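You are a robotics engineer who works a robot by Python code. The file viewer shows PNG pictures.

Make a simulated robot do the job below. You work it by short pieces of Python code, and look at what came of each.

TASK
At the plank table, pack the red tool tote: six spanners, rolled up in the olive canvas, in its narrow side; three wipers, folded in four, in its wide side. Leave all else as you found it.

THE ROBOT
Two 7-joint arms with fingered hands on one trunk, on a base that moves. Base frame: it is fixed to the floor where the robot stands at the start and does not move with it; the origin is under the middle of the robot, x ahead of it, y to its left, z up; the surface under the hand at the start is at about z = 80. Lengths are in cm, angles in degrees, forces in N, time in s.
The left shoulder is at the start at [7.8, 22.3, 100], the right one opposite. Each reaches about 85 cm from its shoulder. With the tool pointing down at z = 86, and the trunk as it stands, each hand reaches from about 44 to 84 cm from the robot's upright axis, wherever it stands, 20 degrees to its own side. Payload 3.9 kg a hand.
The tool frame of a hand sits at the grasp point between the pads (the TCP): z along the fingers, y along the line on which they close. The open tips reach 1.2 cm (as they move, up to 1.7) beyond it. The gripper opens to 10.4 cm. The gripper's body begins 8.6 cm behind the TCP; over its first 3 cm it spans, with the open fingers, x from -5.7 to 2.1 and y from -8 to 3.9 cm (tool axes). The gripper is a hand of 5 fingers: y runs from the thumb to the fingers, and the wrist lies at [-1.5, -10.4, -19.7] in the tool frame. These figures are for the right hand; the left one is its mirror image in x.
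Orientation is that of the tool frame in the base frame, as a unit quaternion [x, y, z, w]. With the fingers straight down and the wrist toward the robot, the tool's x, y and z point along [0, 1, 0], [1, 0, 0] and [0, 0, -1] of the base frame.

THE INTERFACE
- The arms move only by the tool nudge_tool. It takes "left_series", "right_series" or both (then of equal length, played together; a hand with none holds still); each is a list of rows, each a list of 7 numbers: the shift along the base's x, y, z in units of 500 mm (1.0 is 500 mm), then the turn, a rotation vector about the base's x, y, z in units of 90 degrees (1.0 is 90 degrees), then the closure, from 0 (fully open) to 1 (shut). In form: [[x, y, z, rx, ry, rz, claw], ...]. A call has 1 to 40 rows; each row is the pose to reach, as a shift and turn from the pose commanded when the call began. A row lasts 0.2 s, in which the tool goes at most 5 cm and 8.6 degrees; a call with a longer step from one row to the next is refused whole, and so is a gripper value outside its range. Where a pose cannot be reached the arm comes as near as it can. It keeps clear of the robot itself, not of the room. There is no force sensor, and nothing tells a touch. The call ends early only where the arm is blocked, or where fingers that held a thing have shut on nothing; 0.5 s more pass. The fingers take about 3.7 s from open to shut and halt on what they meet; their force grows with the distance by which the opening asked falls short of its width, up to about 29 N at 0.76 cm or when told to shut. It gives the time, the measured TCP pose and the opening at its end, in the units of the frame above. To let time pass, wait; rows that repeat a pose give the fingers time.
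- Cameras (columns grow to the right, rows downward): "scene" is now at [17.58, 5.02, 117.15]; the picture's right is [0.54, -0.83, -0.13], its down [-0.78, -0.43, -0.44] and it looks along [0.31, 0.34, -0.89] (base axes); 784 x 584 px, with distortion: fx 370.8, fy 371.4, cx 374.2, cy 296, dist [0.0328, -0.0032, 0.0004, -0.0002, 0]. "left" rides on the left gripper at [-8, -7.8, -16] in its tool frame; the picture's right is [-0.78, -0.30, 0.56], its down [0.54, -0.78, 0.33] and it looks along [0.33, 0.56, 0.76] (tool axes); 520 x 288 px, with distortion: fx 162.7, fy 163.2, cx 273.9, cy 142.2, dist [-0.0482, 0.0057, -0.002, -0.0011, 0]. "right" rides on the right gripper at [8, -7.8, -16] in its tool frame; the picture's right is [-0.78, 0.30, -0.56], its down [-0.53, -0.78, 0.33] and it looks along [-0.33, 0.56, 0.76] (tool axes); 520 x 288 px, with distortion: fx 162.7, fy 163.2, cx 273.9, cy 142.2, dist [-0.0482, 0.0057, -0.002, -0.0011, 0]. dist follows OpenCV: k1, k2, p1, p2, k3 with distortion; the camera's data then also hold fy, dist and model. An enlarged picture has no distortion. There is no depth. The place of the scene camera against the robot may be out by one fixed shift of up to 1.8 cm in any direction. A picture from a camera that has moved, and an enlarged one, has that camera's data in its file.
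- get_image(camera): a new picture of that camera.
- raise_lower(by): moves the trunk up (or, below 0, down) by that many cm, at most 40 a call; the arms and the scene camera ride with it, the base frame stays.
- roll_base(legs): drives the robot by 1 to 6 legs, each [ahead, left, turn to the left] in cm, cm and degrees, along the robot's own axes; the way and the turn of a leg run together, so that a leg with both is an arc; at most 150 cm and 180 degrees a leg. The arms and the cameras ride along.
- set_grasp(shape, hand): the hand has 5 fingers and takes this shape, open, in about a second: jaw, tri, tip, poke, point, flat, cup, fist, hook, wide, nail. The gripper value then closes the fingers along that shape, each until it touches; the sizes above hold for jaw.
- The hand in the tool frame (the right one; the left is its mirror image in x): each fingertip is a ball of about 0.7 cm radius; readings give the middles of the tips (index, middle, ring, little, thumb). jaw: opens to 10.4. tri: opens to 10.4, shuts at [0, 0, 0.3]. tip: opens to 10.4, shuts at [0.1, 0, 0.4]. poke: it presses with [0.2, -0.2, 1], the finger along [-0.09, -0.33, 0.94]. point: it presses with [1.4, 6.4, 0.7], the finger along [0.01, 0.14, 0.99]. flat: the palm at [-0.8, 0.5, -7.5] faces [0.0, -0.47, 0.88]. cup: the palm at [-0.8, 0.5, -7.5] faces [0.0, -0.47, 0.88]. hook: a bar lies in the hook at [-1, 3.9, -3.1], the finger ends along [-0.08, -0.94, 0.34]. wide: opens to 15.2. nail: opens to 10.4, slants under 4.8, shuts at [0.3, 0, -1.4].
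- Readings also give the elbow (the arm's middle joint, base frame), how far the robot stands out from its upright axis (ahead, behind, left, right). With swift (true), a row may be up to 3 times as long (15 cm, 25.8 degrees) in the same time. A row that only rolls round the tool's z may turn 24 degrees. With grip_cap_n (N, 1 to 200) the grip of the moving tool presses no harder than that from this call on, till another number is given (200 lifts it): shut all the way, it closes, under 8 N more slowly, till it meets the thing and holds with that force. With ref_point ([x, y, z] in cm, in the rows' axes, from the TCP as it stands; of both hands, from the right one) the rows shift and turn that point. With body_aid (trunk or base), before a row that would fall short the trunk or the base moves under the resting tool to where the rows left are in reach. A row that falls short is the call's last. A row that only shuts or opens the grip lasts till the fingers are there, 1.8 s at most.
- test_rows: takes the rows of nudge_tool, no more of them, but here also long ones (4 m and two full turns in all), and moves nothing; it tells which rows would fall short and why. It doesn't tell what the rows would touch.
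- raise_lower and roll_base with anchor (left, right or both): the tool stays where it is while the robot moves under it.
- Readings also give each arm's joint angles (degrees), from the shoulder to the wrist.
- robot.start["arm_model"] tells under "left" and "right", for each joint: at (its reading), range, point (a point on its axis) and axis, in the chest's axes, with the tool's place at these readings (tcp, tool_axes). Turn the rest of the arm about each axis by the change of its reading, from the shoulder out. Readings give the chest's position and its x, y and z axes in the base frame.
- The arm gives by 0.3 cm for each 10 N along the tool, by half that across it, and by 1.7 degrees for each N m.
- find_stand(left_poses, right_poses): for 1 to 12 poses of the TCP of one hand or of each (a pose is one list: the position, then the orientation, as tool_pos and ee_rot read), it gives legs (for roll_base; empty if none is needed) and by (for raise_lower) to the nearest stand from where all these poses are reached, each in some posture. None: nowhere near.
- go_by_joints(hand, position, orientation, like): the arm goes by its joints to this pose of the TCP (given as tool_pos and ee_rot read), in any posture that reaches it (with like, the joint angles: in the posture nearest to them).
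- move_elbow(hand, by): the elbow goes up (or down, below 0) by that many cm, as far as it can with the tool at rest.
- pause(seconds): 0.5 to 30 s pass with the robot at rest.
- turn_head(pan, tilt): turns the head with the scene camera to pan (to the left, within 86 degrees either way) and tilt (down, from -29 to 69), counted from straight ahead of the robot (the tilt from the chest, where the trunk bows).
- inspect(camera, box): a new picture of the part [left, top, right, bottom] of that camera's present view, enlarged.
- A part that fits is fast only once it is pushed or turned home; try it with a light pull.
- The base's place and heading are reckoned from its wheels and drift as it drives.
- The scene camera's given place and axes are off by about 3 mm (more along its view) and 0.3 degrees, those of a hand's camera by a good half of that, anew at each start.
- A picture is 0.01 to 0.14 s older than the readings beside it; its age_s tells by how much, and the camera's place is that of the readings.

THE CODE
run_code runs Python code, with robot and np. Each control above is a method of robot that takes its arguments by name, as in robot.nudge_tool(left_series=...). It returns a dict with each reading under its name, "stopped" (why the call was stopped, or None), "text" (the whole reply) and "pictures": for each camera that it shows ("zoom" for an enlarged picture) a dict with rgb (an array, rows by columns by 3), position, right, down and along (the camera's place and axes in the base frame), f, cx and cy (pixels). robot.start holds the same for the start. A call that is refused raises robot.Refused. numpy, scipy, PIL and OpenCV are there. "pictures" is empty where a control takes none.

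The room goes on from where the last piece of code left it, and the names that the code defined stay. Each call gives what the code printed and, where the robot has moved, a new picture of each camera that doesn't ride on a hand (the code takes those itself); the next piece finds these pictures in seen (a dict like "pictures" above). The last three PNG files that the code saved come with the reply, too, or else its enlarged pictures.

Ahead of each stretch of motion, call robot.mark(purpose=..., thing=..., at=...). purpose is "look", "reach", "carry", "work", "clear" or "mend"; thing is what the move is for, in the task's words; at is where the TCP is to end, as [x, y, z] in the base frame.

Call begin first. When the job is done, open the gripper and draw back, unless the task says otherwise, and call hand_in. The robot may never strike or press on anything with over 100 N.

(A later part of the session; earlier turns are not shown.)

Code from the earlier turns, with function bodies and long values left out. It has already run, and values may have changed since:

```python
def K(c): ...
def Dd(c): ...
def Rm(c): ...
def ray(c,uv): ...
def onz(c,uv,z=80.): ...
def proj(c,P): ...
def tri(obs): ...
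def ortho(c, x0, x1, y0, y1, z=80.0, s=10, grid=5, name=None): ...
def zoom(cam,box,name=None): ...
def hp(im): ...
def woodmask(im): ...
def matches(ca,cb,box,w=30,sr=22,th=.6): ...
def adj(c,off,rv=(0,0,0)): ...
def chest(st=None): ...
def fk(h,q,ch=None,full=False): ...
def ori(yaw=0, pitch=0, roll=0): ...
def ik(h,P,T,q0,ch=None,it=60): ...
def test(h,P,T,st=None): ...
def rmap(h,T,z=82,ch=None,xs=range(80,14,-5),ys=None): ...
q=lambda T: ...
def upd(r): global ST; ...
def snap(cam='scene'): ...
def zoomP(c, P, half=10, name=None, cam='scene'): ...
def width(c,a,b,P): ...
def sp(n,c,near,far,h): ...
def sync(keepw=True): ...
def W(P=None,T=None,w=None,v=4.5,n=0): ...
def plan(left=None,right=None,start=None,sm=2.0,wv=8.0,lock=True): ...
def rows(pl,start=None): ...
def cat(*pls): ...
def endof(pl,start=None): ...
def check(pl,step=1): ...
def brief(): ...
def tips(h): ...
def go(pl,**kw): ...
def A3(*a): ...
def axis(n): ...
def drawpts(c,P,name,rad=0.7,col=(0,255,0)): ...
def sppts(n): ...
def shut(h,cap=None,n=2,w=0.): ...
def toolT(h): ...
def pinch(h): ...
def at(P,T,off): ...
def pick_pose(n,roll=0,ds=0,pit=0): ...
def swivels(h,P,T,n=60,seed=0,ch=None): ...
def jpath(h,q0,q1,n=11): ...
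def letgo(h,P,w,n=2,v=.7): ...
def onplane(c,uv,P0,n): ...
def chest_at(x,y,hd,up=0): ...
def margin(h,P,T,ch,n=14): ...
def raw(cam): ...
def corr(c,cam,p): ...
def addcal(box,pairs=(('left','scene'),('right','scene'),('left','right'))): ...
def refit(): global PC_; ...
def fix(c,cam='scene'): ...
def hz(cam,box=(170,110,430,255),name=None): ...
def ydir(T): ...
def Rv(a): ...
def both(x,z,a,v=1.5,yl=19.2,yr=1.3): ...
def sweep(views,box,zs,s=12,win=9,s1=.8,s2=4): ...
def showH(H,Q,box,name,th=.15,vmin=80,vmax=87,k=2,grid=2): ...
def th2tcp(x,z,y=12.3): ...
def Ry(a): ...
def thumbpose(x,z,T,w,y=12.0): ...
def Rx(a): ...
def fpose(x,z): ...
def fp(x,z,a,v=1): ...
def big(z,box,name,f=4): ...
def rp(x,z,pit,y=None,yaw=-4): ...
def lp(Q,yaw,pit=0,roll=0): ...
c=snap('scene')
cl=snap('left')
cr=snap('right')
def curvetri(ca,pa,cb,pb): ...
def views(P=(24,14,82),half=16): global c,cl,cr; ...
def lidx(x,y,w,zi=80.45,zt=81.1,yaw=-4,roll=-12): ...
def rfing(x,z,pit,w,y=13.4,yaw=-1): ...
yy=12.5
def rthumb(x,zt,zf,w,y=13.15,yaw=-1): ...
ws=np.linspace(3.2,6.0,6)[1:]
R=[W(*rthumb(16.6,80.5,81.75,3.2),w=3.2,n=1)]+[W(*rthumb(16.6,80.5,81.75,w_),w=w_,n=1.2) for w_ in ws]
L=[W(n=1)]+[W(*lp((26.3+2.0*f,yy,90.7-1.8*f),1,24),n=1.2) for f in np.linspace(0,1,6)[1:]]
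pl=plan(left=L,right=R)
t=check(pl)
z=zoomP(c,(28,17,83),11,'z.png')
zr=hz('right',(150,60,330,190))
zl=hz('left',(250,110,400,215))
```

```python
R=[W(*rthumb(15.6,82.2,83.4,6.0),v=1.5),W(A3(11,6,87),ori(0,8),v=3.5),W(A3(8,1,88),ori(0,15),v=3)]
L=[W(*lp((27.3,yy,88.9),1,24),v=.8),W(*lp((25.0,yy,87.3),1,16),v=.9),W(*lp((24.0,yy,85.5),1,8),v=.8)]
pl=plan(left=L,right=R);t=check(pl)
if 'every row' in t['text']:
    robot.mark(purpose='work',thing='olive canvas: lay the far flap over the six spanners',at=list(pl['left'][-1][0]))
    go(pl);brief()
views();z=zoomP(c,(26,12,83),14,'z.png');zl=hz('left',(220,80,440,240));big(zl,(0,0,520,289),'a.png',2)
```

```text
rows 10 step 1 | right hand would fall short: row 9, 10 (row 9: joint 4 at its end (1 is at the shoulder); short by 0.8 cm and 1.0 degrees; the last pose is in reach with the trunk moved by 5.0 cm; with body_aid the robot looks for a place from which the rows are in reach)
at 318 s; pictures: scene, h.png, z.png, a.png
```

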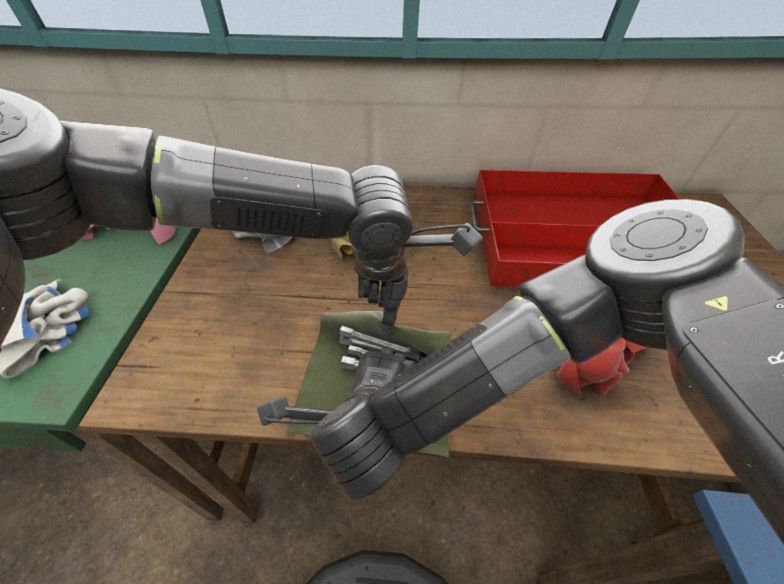

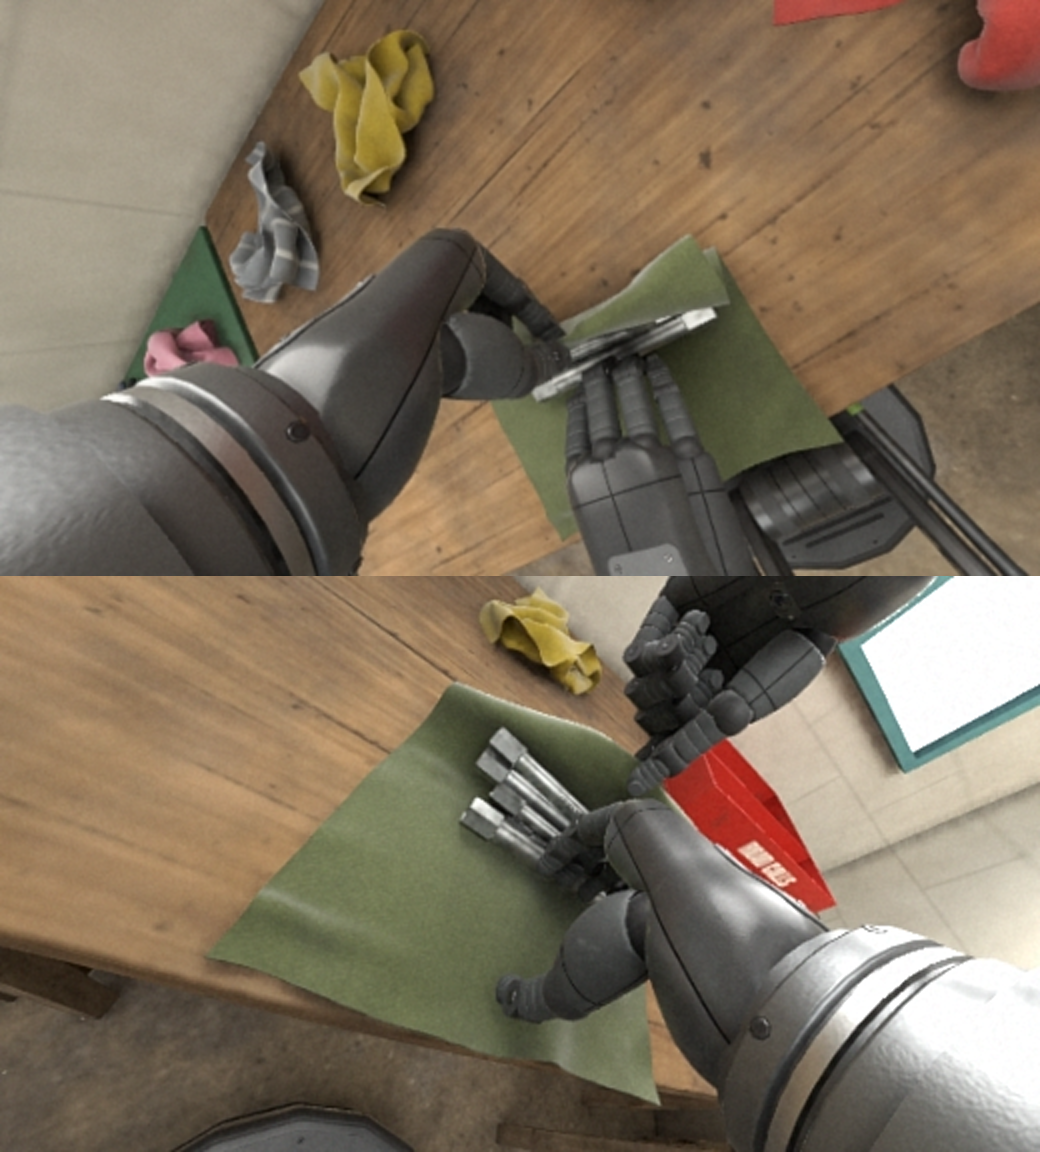

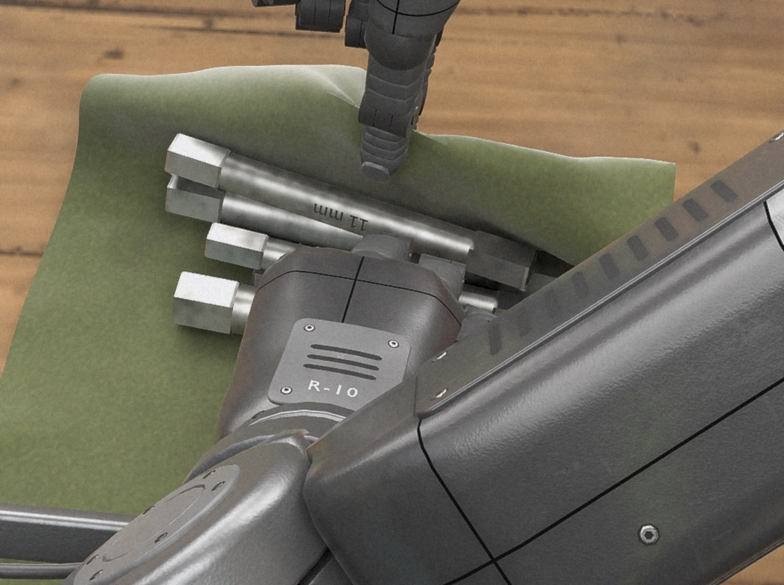

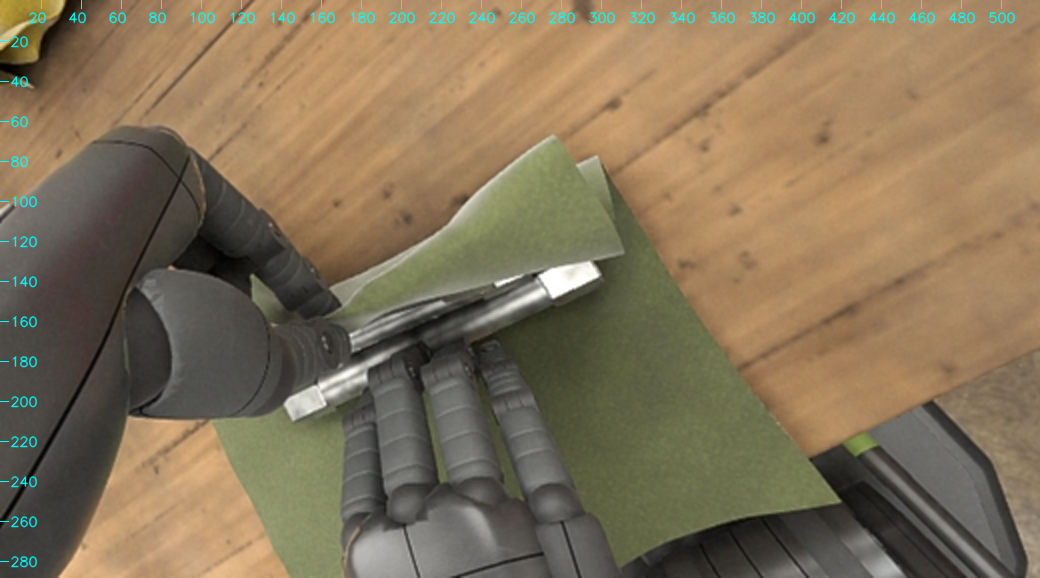

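```python
R=[W(*rthumb(15.6,82.2,83.4,6.0),v=1.5),W(A3(11,7,85),ori(0,8),v=3.5),W(A3(7.5,4.5,84),ori(0,18),v=3)]
pl=plan(left=L,right=R);t=check(pl)
if 'every row' in t['text']:
    robot.mark(purpose='work',thing='olive canvas: lay the far flap over the six spanners',at=list(pl['left'][-1][0]))
    go(pl);brief()
views();z=zoomP(c,(26,12,83),14,'z.png');zl=hz('left',(220,80,440,240));big(zl,(0,0,520,289),'a.png',2)
```

```text
rows 10 step 1 | every row is in reach
t 320.3 rows 10 wall 31
left [24.05, 12.5, 85.99] ypr [1.07 7.7  0.15] w 0.0 q [99.3, 19.2, -116.3, 114.2, 54.2, -68.1, 101.2] elb [13.0, 41.1, 119.7] err [ 0.   -0.    0.14]
right [7.48, 4.67, 84.14] ypr [-0.24 17.98  0.04] w 6.1 q [87.0, 18.9, -112.0, 137.5, -126.1, 90.5, -49.6] elb [20.5, -21.0, 113.1] err [-0.02  0.17  0.14]
at 320 s; pictures: scene, h.png, z.png, a.png
```

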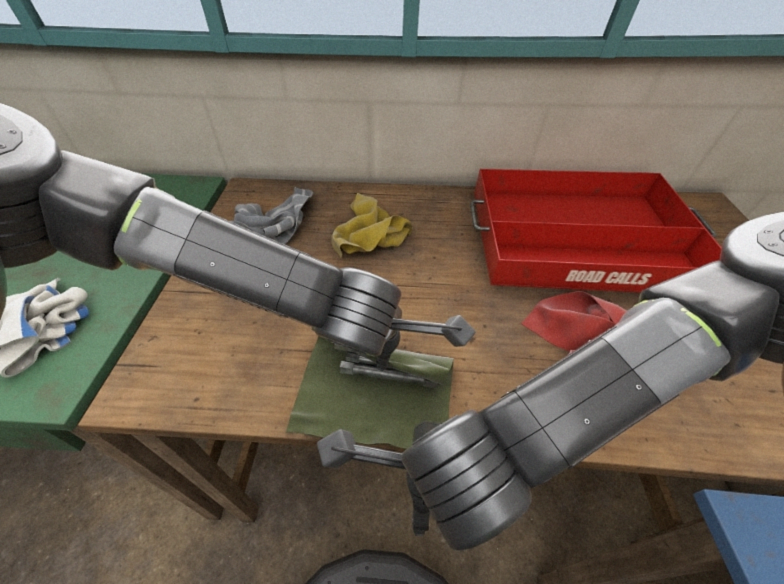

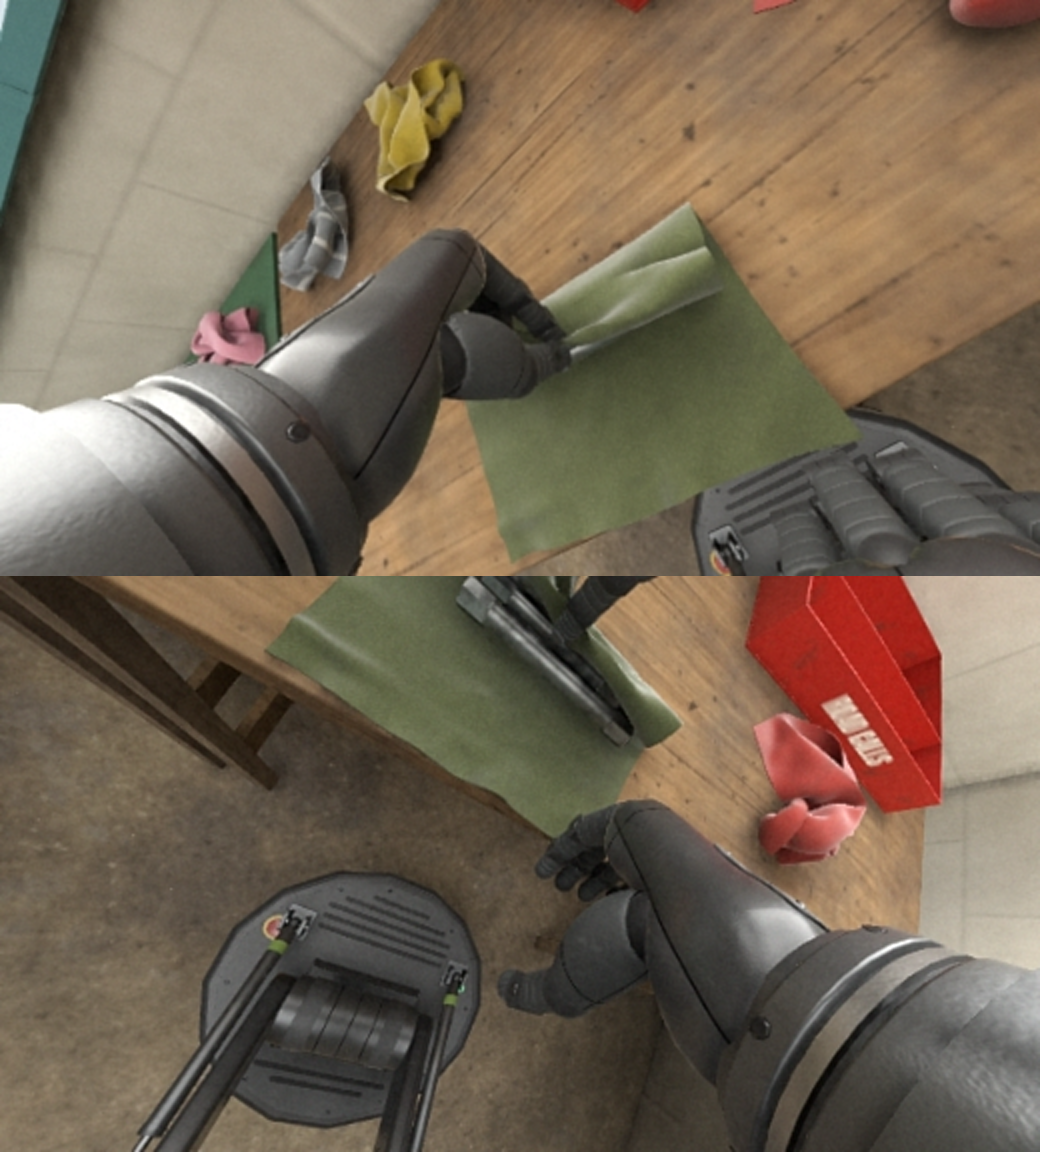

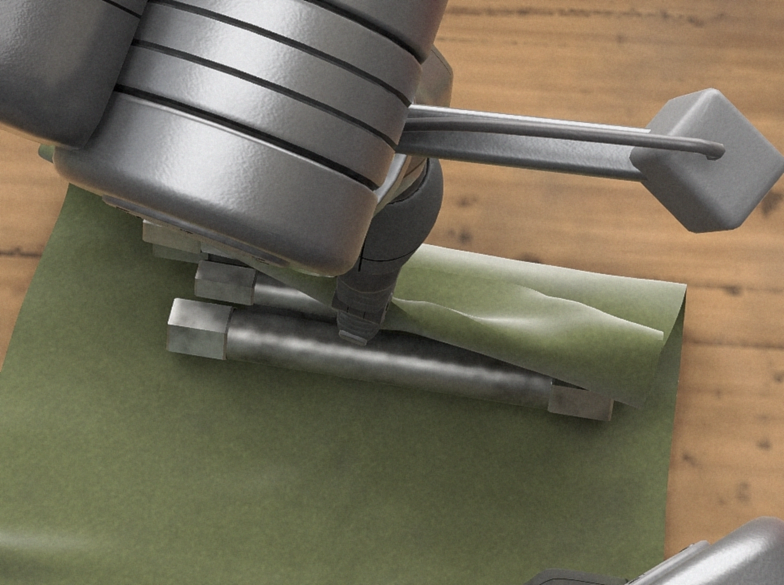

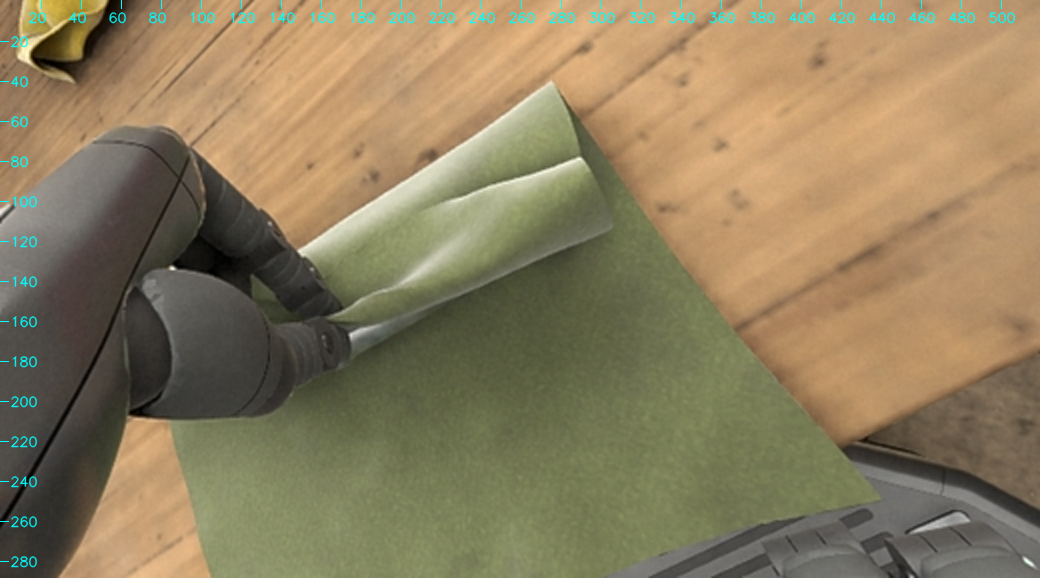

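```python
ortho(cl,10,34,-2,28,82.5,28,2,'b.png')
zr=hz('right',(215,0,365,100));big(zr,(0,0,520,289),'a.png',2)
print('E',onz(z,(168,326),81.2),onz(z,(613,402),81.2))
print('corner',tri([(z,(662,334)),(zl,(290,78))]),'farR',tri([(z,(685,284)),(zl,(276,40))]),'creaseR',tri([(z,(642,407)),(zl,(305,113))]))
print(onz(cr,(132.5,37.5),80.1),onz(zl,(439,248),80))
```

```text
E [24.32 20.   81.2 ] [24.26  3.86 81.2 ]
corner (array([24.56,  2.8 , 85.67]), [0.0003569101451303524, 0.0003569101451323283]) farR (array([28.74,  1.75, 82.51]), [0.02142101997828574, 0.021421019978289706]) creaseR (array([22.7 ,  3.12, 83.97]), [0.010836608255710744, 0.010836608255710596])
[12.9 25.5 80.1] [13.39  1.3  80.  ]
at 320 s; pictures: b.png, a.png
```

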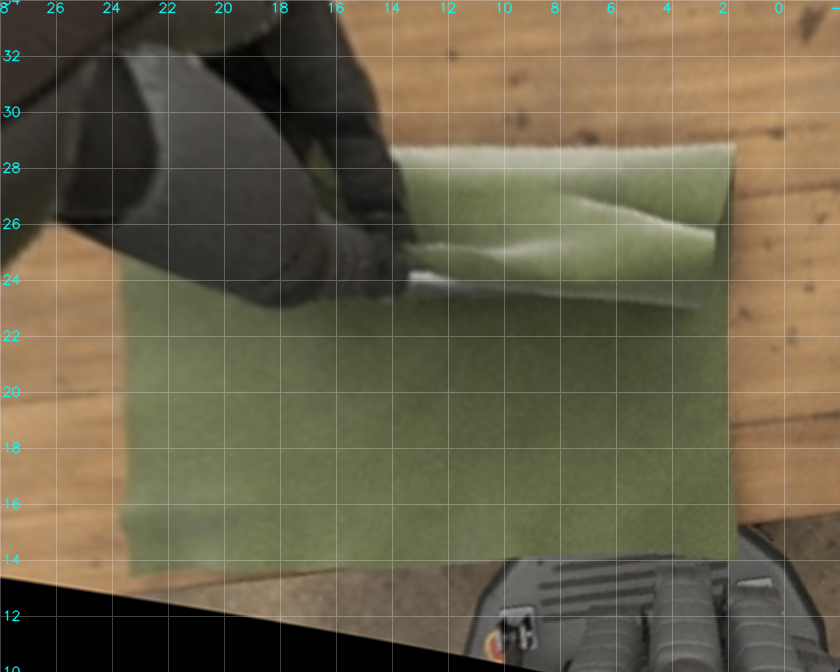

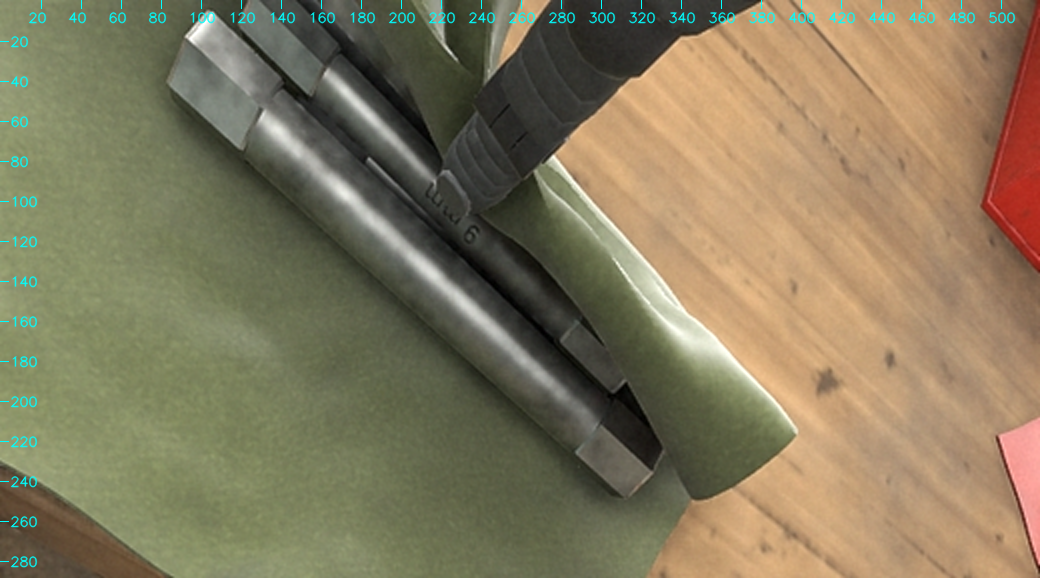

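```python
L=[W(*lp((24.1,yy,84.9),1,8),v=.5),W(*lp((23.6,yy,84.9),1,6),w=1.4,n=3),W(*lp((23.8,yy,86.0),1,6),w=2.6,n=2),W(*lp((27,yy+1,89.5),1,10),w=2.6,v=2.5)]
pl=plan(left=L);t=check(pl)
robot.mark(purpose='clear',thing='far flap of the olive canvas',at=list(pl['left'][-1][0]))
try: go(pl)
except RuntimeError: pass
brief()
views();z=zoomP(c,(26,13,83),14,'z.png');zl=hz('left',(200,110,420,270));big(zl,(0,0,520,289),'a.png',2)
```

```text
rows 11 step 1 | every row is in reach
t 323.1 rows 11 wall 25
left [27.02, 13.48, 89.91] ypr [ 0.87  9.98 -0.33] w 2.56 q [103.6, 21.3, -113.4, 109.1, 64.7, -65.7, 90.7] elb [12.2, 42.1, 122.2] err [-0.04 -0.02  0.07]
right [7.47, 4.67, 84.15] ypr [-0.25 17.9  -0.04] w 6.1 q [86.9, 18.8, -112.1, 137.4, -126.2, 90.5, -49.6] elb [20.4, -20.9, 113.2] err [-0.03  0.17  0.15]
at 323 s; pictures: scene, h.png, z.png, a.png
```

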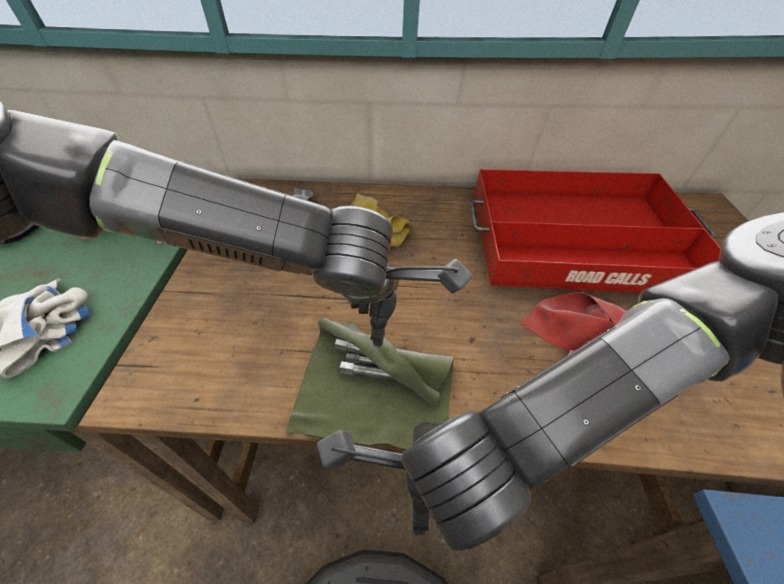

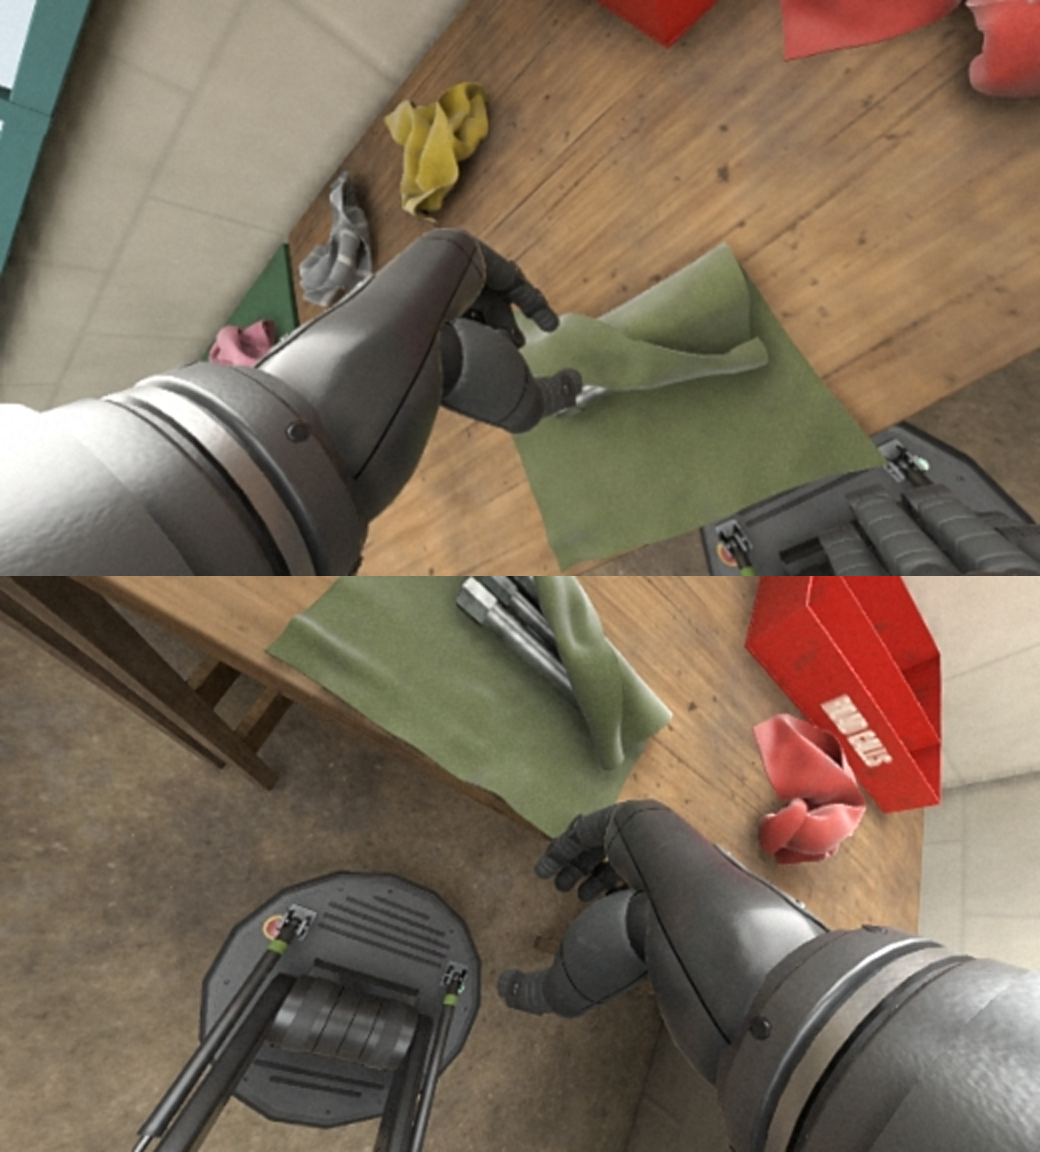

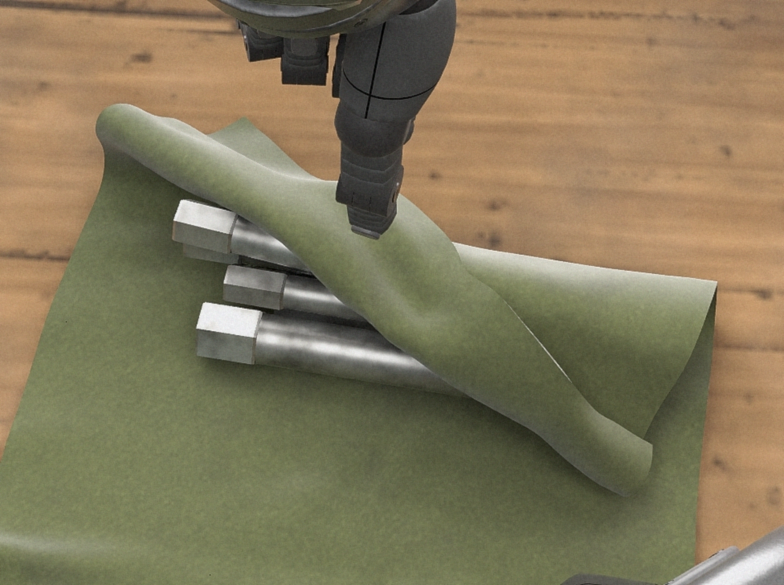

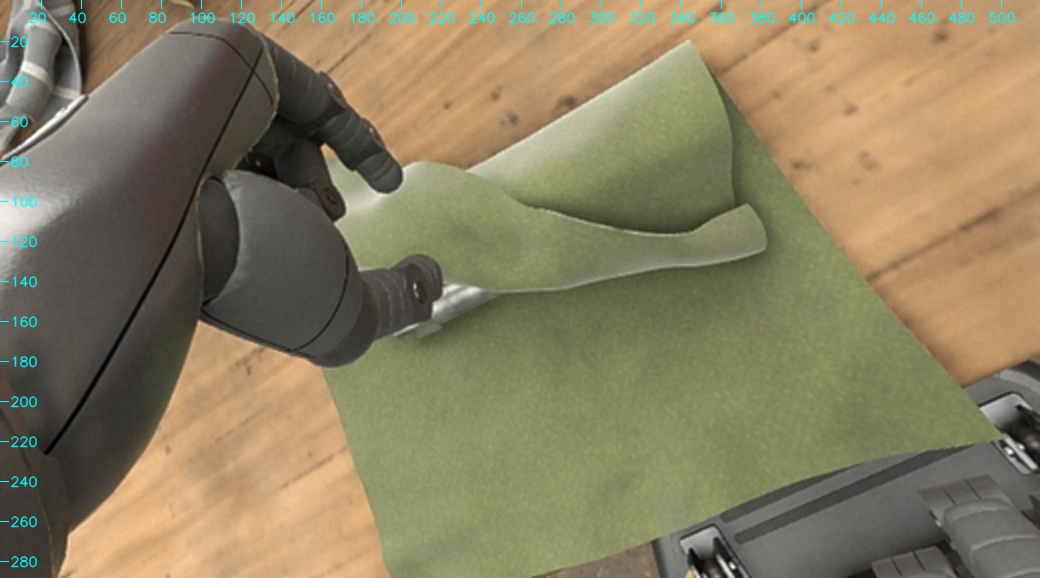

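```python
print('edge');curvetri(zl,[(203,83),(212,80),(232,83),(252,100),(290,109),(325,116),(348,114),(372,101)],z,[(300,172),(335,182),(400,195),(440,225),(465,268),(510,305),(560,370),(595,410),(651,444)])
print('corner',onz(z,(245,117),80.2))
zr=hz('right',(215,0,365,110));big(zr,(0,0,520,289),'a.png',2)
zl2=hz('left',(235,135,315,215));big(zl2,(0,0,520,289),'b.png',2)
z2=zoomP(c,(30,19,83),8,'z.png')
```

```text
edge
(203, 83) [31.  15.5 82.1] 0.01
(212, 80) [30.6 14.3 82.6] 0.01
(232, 83) [29.  12.3 83.8] 0.0
(252, 100) [26.5 10.9 85.4] 0.01
(290, 109) [24.6  8.7 85.5] 0.01
(325, 116) [23.2  6.9 84.6] 0.01
(348, 114) [22.7  5.5 83.2] 0.01
(372, 101) [22.8  3.6 81.4] 0.02
corner [34.88 20.76 80.2 ]
at 323 s; pictures: a.png, b.png, z.png
```

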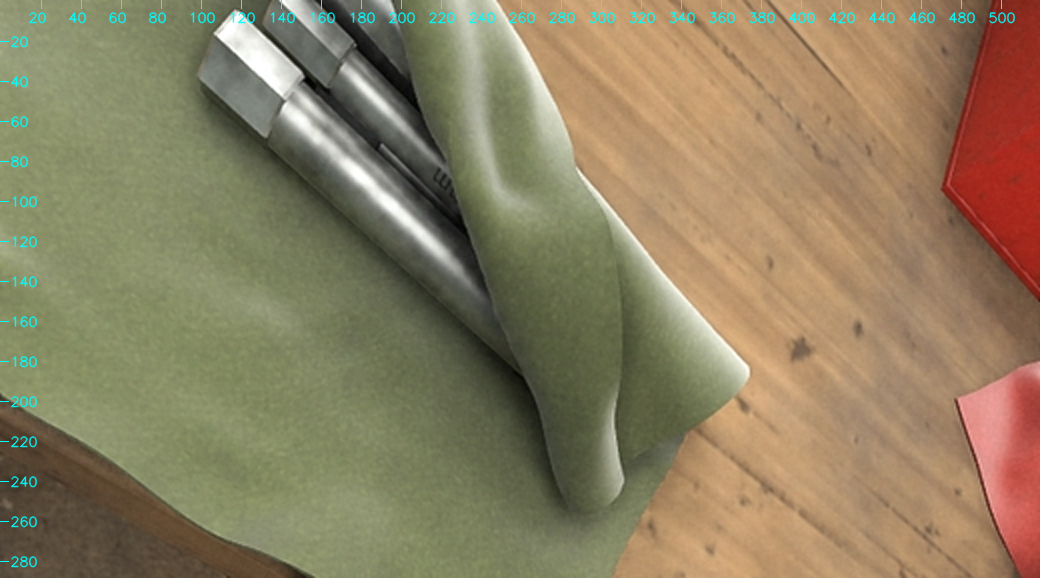

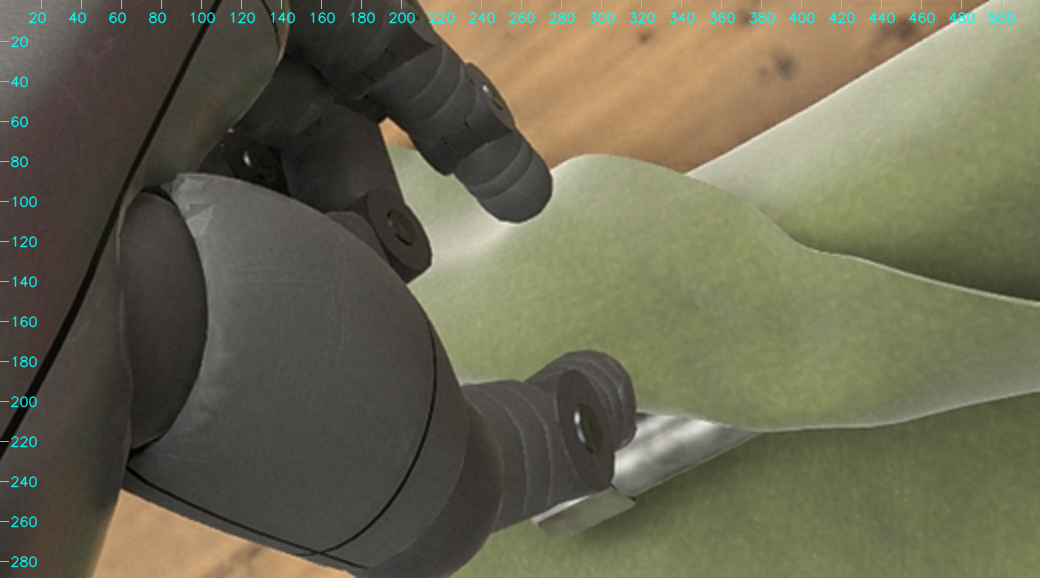

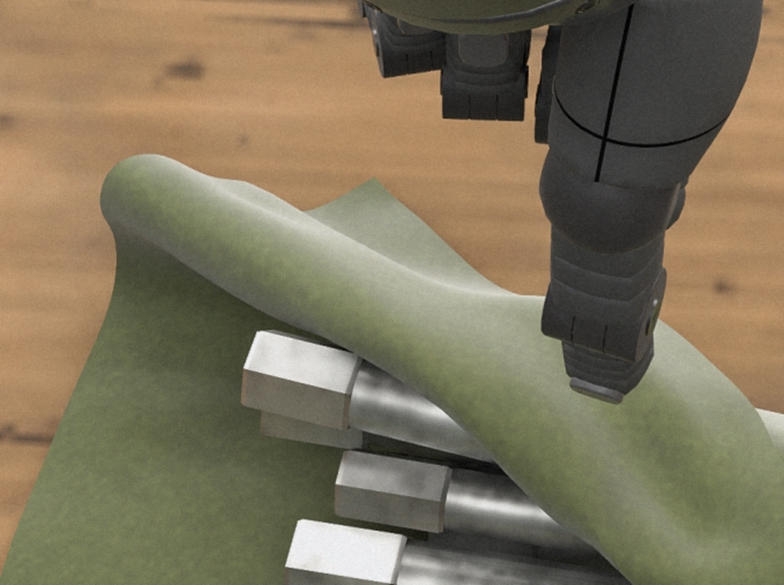

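```python
for nm,uv,y_ in [('A',(246,366),21.05),('C',(262,420),21.0),('D',(337,483),19.1),('E',(288,560),19.95)]:
    d=ray(z2,uv)[0];p=np.array(z2['position']);print(nm,np.round(p+d*(y_-p[1])/d[1],1))
def lix(Q,yaw,pit,w,roll=0):
    T=ori(yaw,pit,roll);return at(Q,T,(0,w/2+.75,.36)),T
w_=8.0
path=[((34.5,11.8,85.5),-30,48,3),((33.6,12.3,81.1),-30,50,2.5),((30.2,14.5,81.05),-30,50,1.3),((30.0,15.3,83.2),-30,50,1.2),((29.4,16.2,85.6),-30,48,1.2),((27.3,17.7,86.2),-30,42,1.3),((24.5,19.8,85.2),-30,34,1.5),((22,21.8,83.4),-30,26,1.5),((19.3,23.8,82.2),-30,22,1.5)]
L=[W(*lix(q,ya,pi_,w_),w=w_,v=v) for q,ya,pi_,v in path]
pl=plan(left=L);t=check(pl)
```

```text
A [26.5 21.  84.9]
C [26.7 21.  82.6]
D [25.4 19.1 83. ]
E [24.4 20.  81.5]
rows 32 step 1 | every row is in reach
at 323 s; pictures: scene
```

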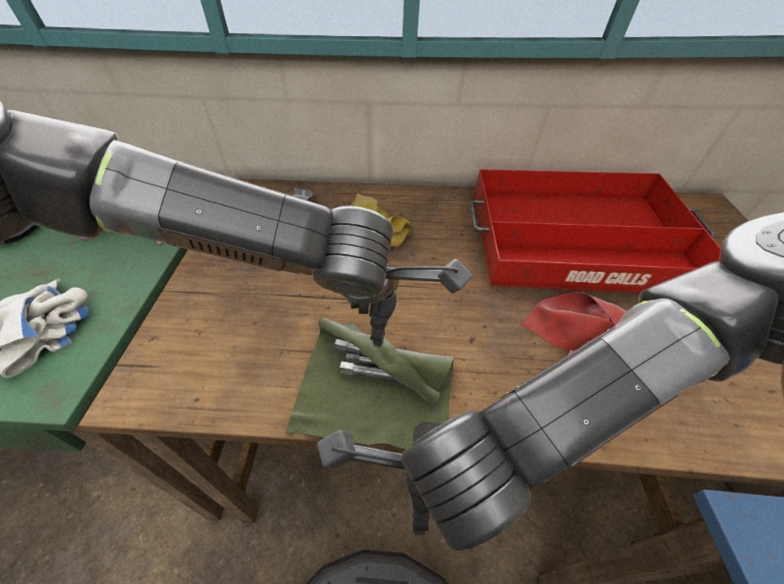

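```python
path=[((34.5,11.8,85.5),-30,48,3),((33.6,12.3,81.1),-30,50,2.5),((30.3,14.5,81.05),-30,50,1.3),((30.1,15.3,83.2),-30,50,1.2),((29.4,16.2,85.8),-30,48,1.2),((27.0,17.7,86.6),-30,42,1.3),((24.5,19.6,85.8),-30,34,1.5),((22.2,21.3,83.6),-30,26,1.5),((19.3,23.3,82.0),-30,22,1.5)]
L=[W(*lix(q,ya,pi_,w_),w=w_,v=v) for q,ya,pi_,v in path]
pl=plan(left=L,sm=1.5);t=check(pl)
if 'every row' in t['text']:
    robot.mark(purpose='work',thing='olive canvas: sweep the inner flap over the six spanners',at=list(pl['left'][-1][0]))
    go(pl);brief()
views();z=zoomP(c,(25,13,83),15,'z.png');zl=hz('left',(250,60,520,260));big(zl,(0,0,520,289),'a.png',2)
```

```text
rows 31 step 1 | every row is in reach
t 330.3 rows 31 wall 45
left [15.62, 25.43, 84.22] ypr [-29.89  21.94  -0.37] w 8.11 q [87.8, 49.8, -105.9, 124.3, 65.7, -64.3, 43.7] elb [2.4, 54.6, 114.4] err [ 0.02 -0.    0.11]
right [7.45, 4.74, 84.16] ypr [-0.25 17.9  -0.04] w 6.1 q [87.1, 18.9, -111.9, 137.5, -126.0, 90.5, -49.6] elb [20.5, -20.9, 113.1] err [-0.05  0.24  0.16]
at 330 s; pictures: scene, h.png, z.png, a.png
```

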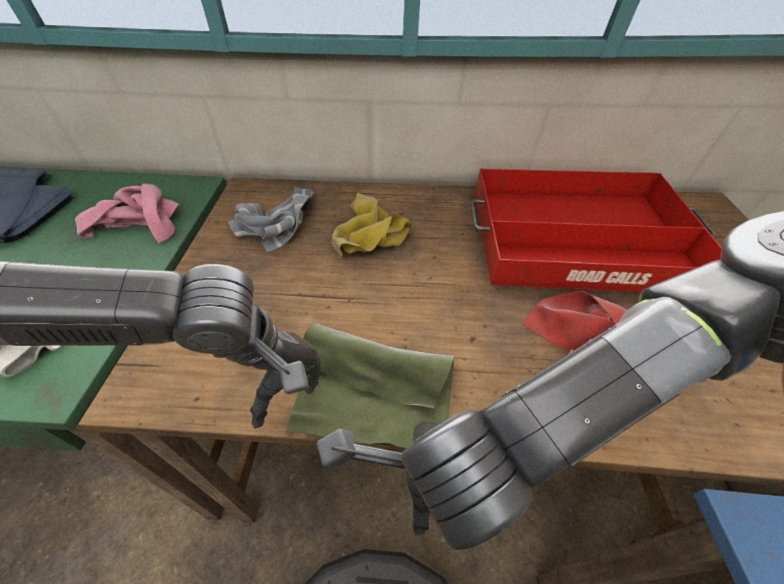

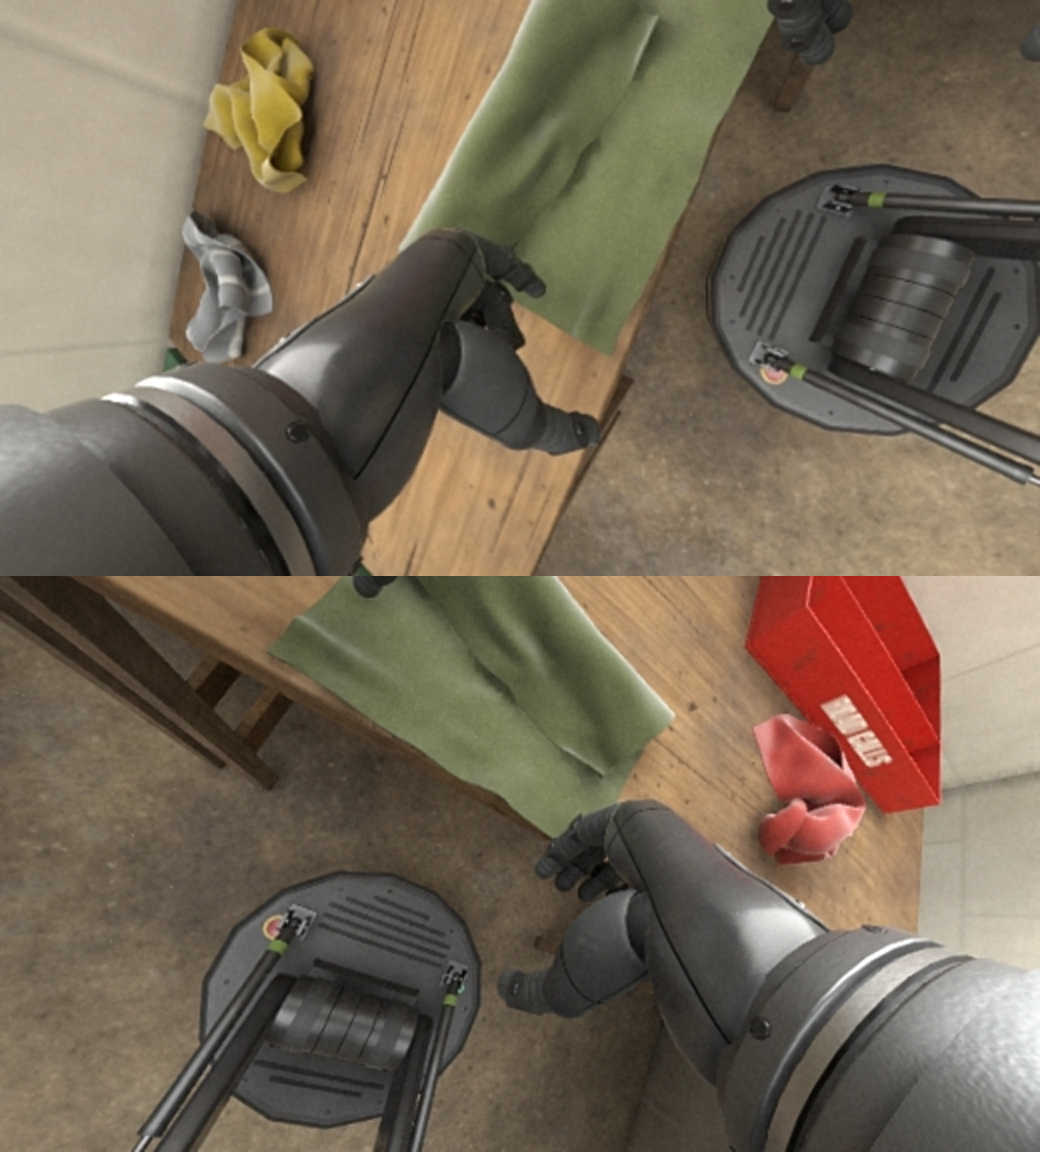

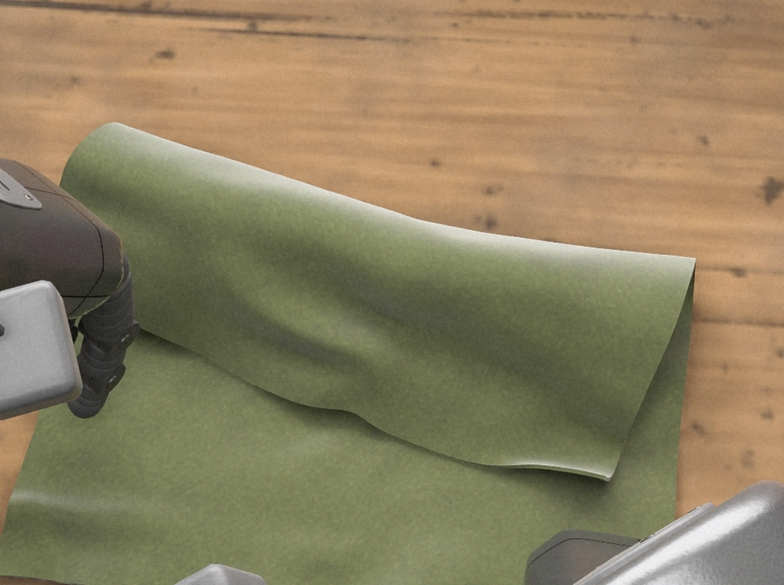

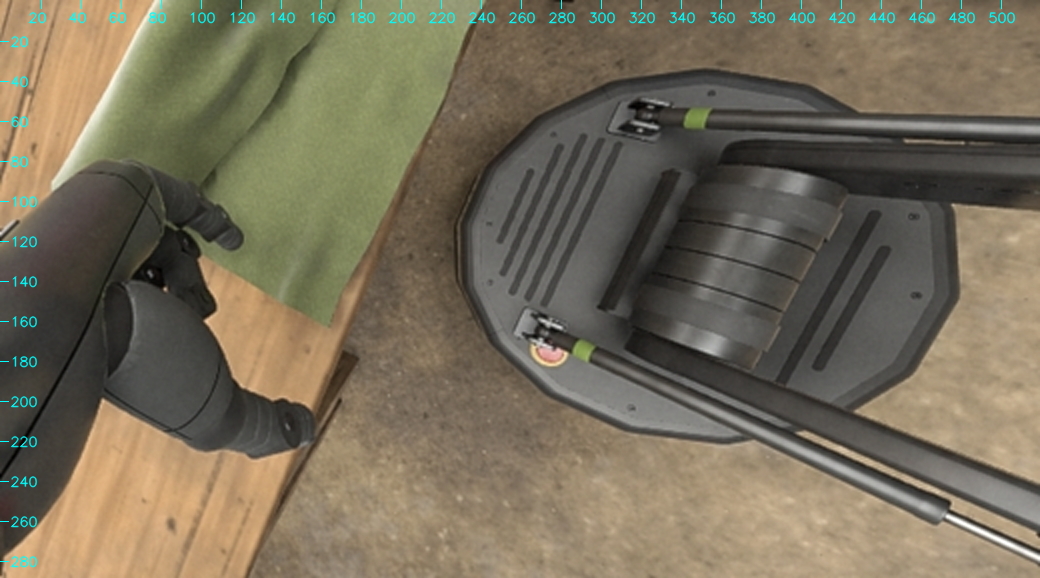

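```python
ortho(c,8,38,-2,30,80.3,26,2,'b.png')
Tl=ori(-3,0,-8)
L=[W(A3(16.5,19,84),ori(-15,8,-5),w=6,v=2.2),W(A3(17.15,14,82.2),Tl,w=5.1,v=2),W(A3(17.15,14,80.85),Tl,w=5.1,v=.6)]
R=[W(A3(15,-3,89),ori(8,18),v=4),W(A3(24,-11,92),ori(15,15),v=4)]
pl=plan(left=L,right=R,lock=False);t=check(pl)
```

```text
rows 11 step 1 | every row is in reach
at 330 s; pictures: scene, b.png
```

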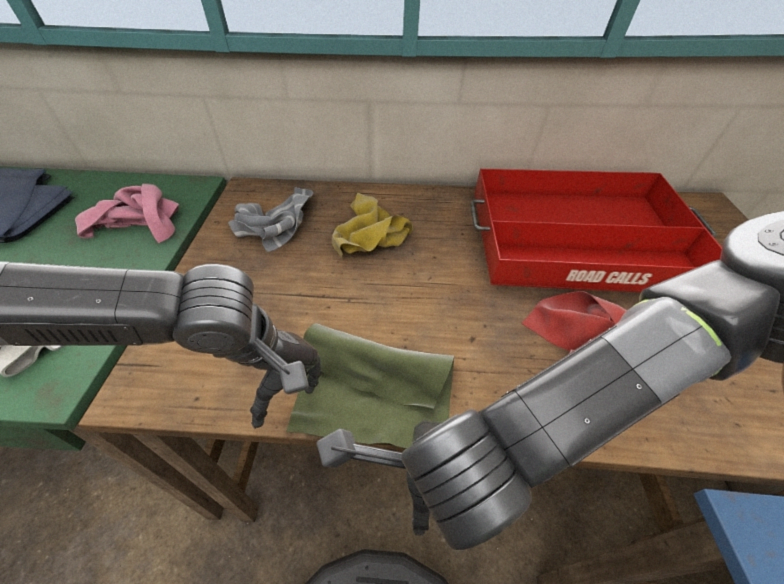

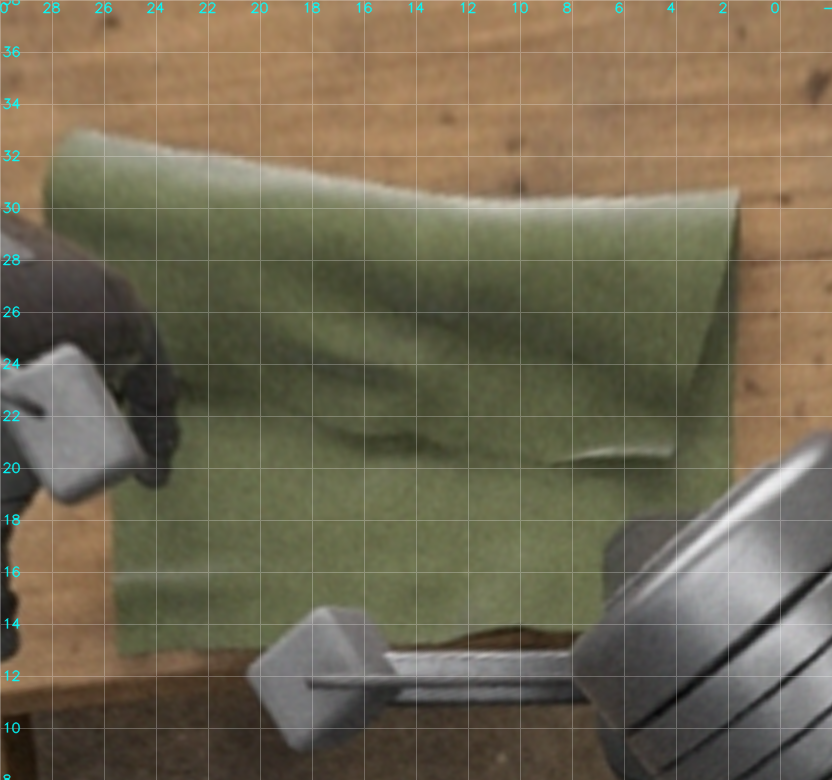

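```python
Tl=ori(-2,0,0)
L=[W(A3(16.5,20,84),ori(-15,8,0),w=6.2,v=2.2),W(A3(17.3,14.3,82.2),Tl,w=5.3,v=1.6),W(A3(17.3,14.3,80.85),Tl,w=5.3,v=.6)]
pl=plan(left=L,right=R,lock=False);t=check(pl)
if 'every row' in t['text']:
    robot.mark(purpose='reach',thing='near edge of the olive canvas',at=list(pl['left'][-1][0]))
    go(pl);print(np.round(tips('left'),2))
    robot.mark(purpose='work',thing='olive canvas: pinch the near edge',at=list(pl['left'][-1][0]))
    shut('left',None,2);print(np.round(tips('left'),2))
views();z=zoomP(c,(22,13,82),15,'z.png');zl=hz('left',(220,60,460,240));big(zl,(0,0,520,289),'a.png',2)
```

```text
rows 12 step 1 | every row is in reach
t 333.3 rows 12 wall 10
[[20.68 14.06 80.8 ]
 [16.95 15.09 85.95]
 [16.75 16.76 86.58]
 [16.62 17.8  87.37]
 [13.84 14.36 80.98]]
t 338.4 rows 2 wall 52
[[19.36 14.04 80.81]
 [17.1  14.98 86.4 ]
 [16.81 16.61 87.47]
 [16.8  17.65 87.95]
 [17.9  14.05 81.02]]
at 338 s; pictures: scene, h.png, z.png, a.png
```

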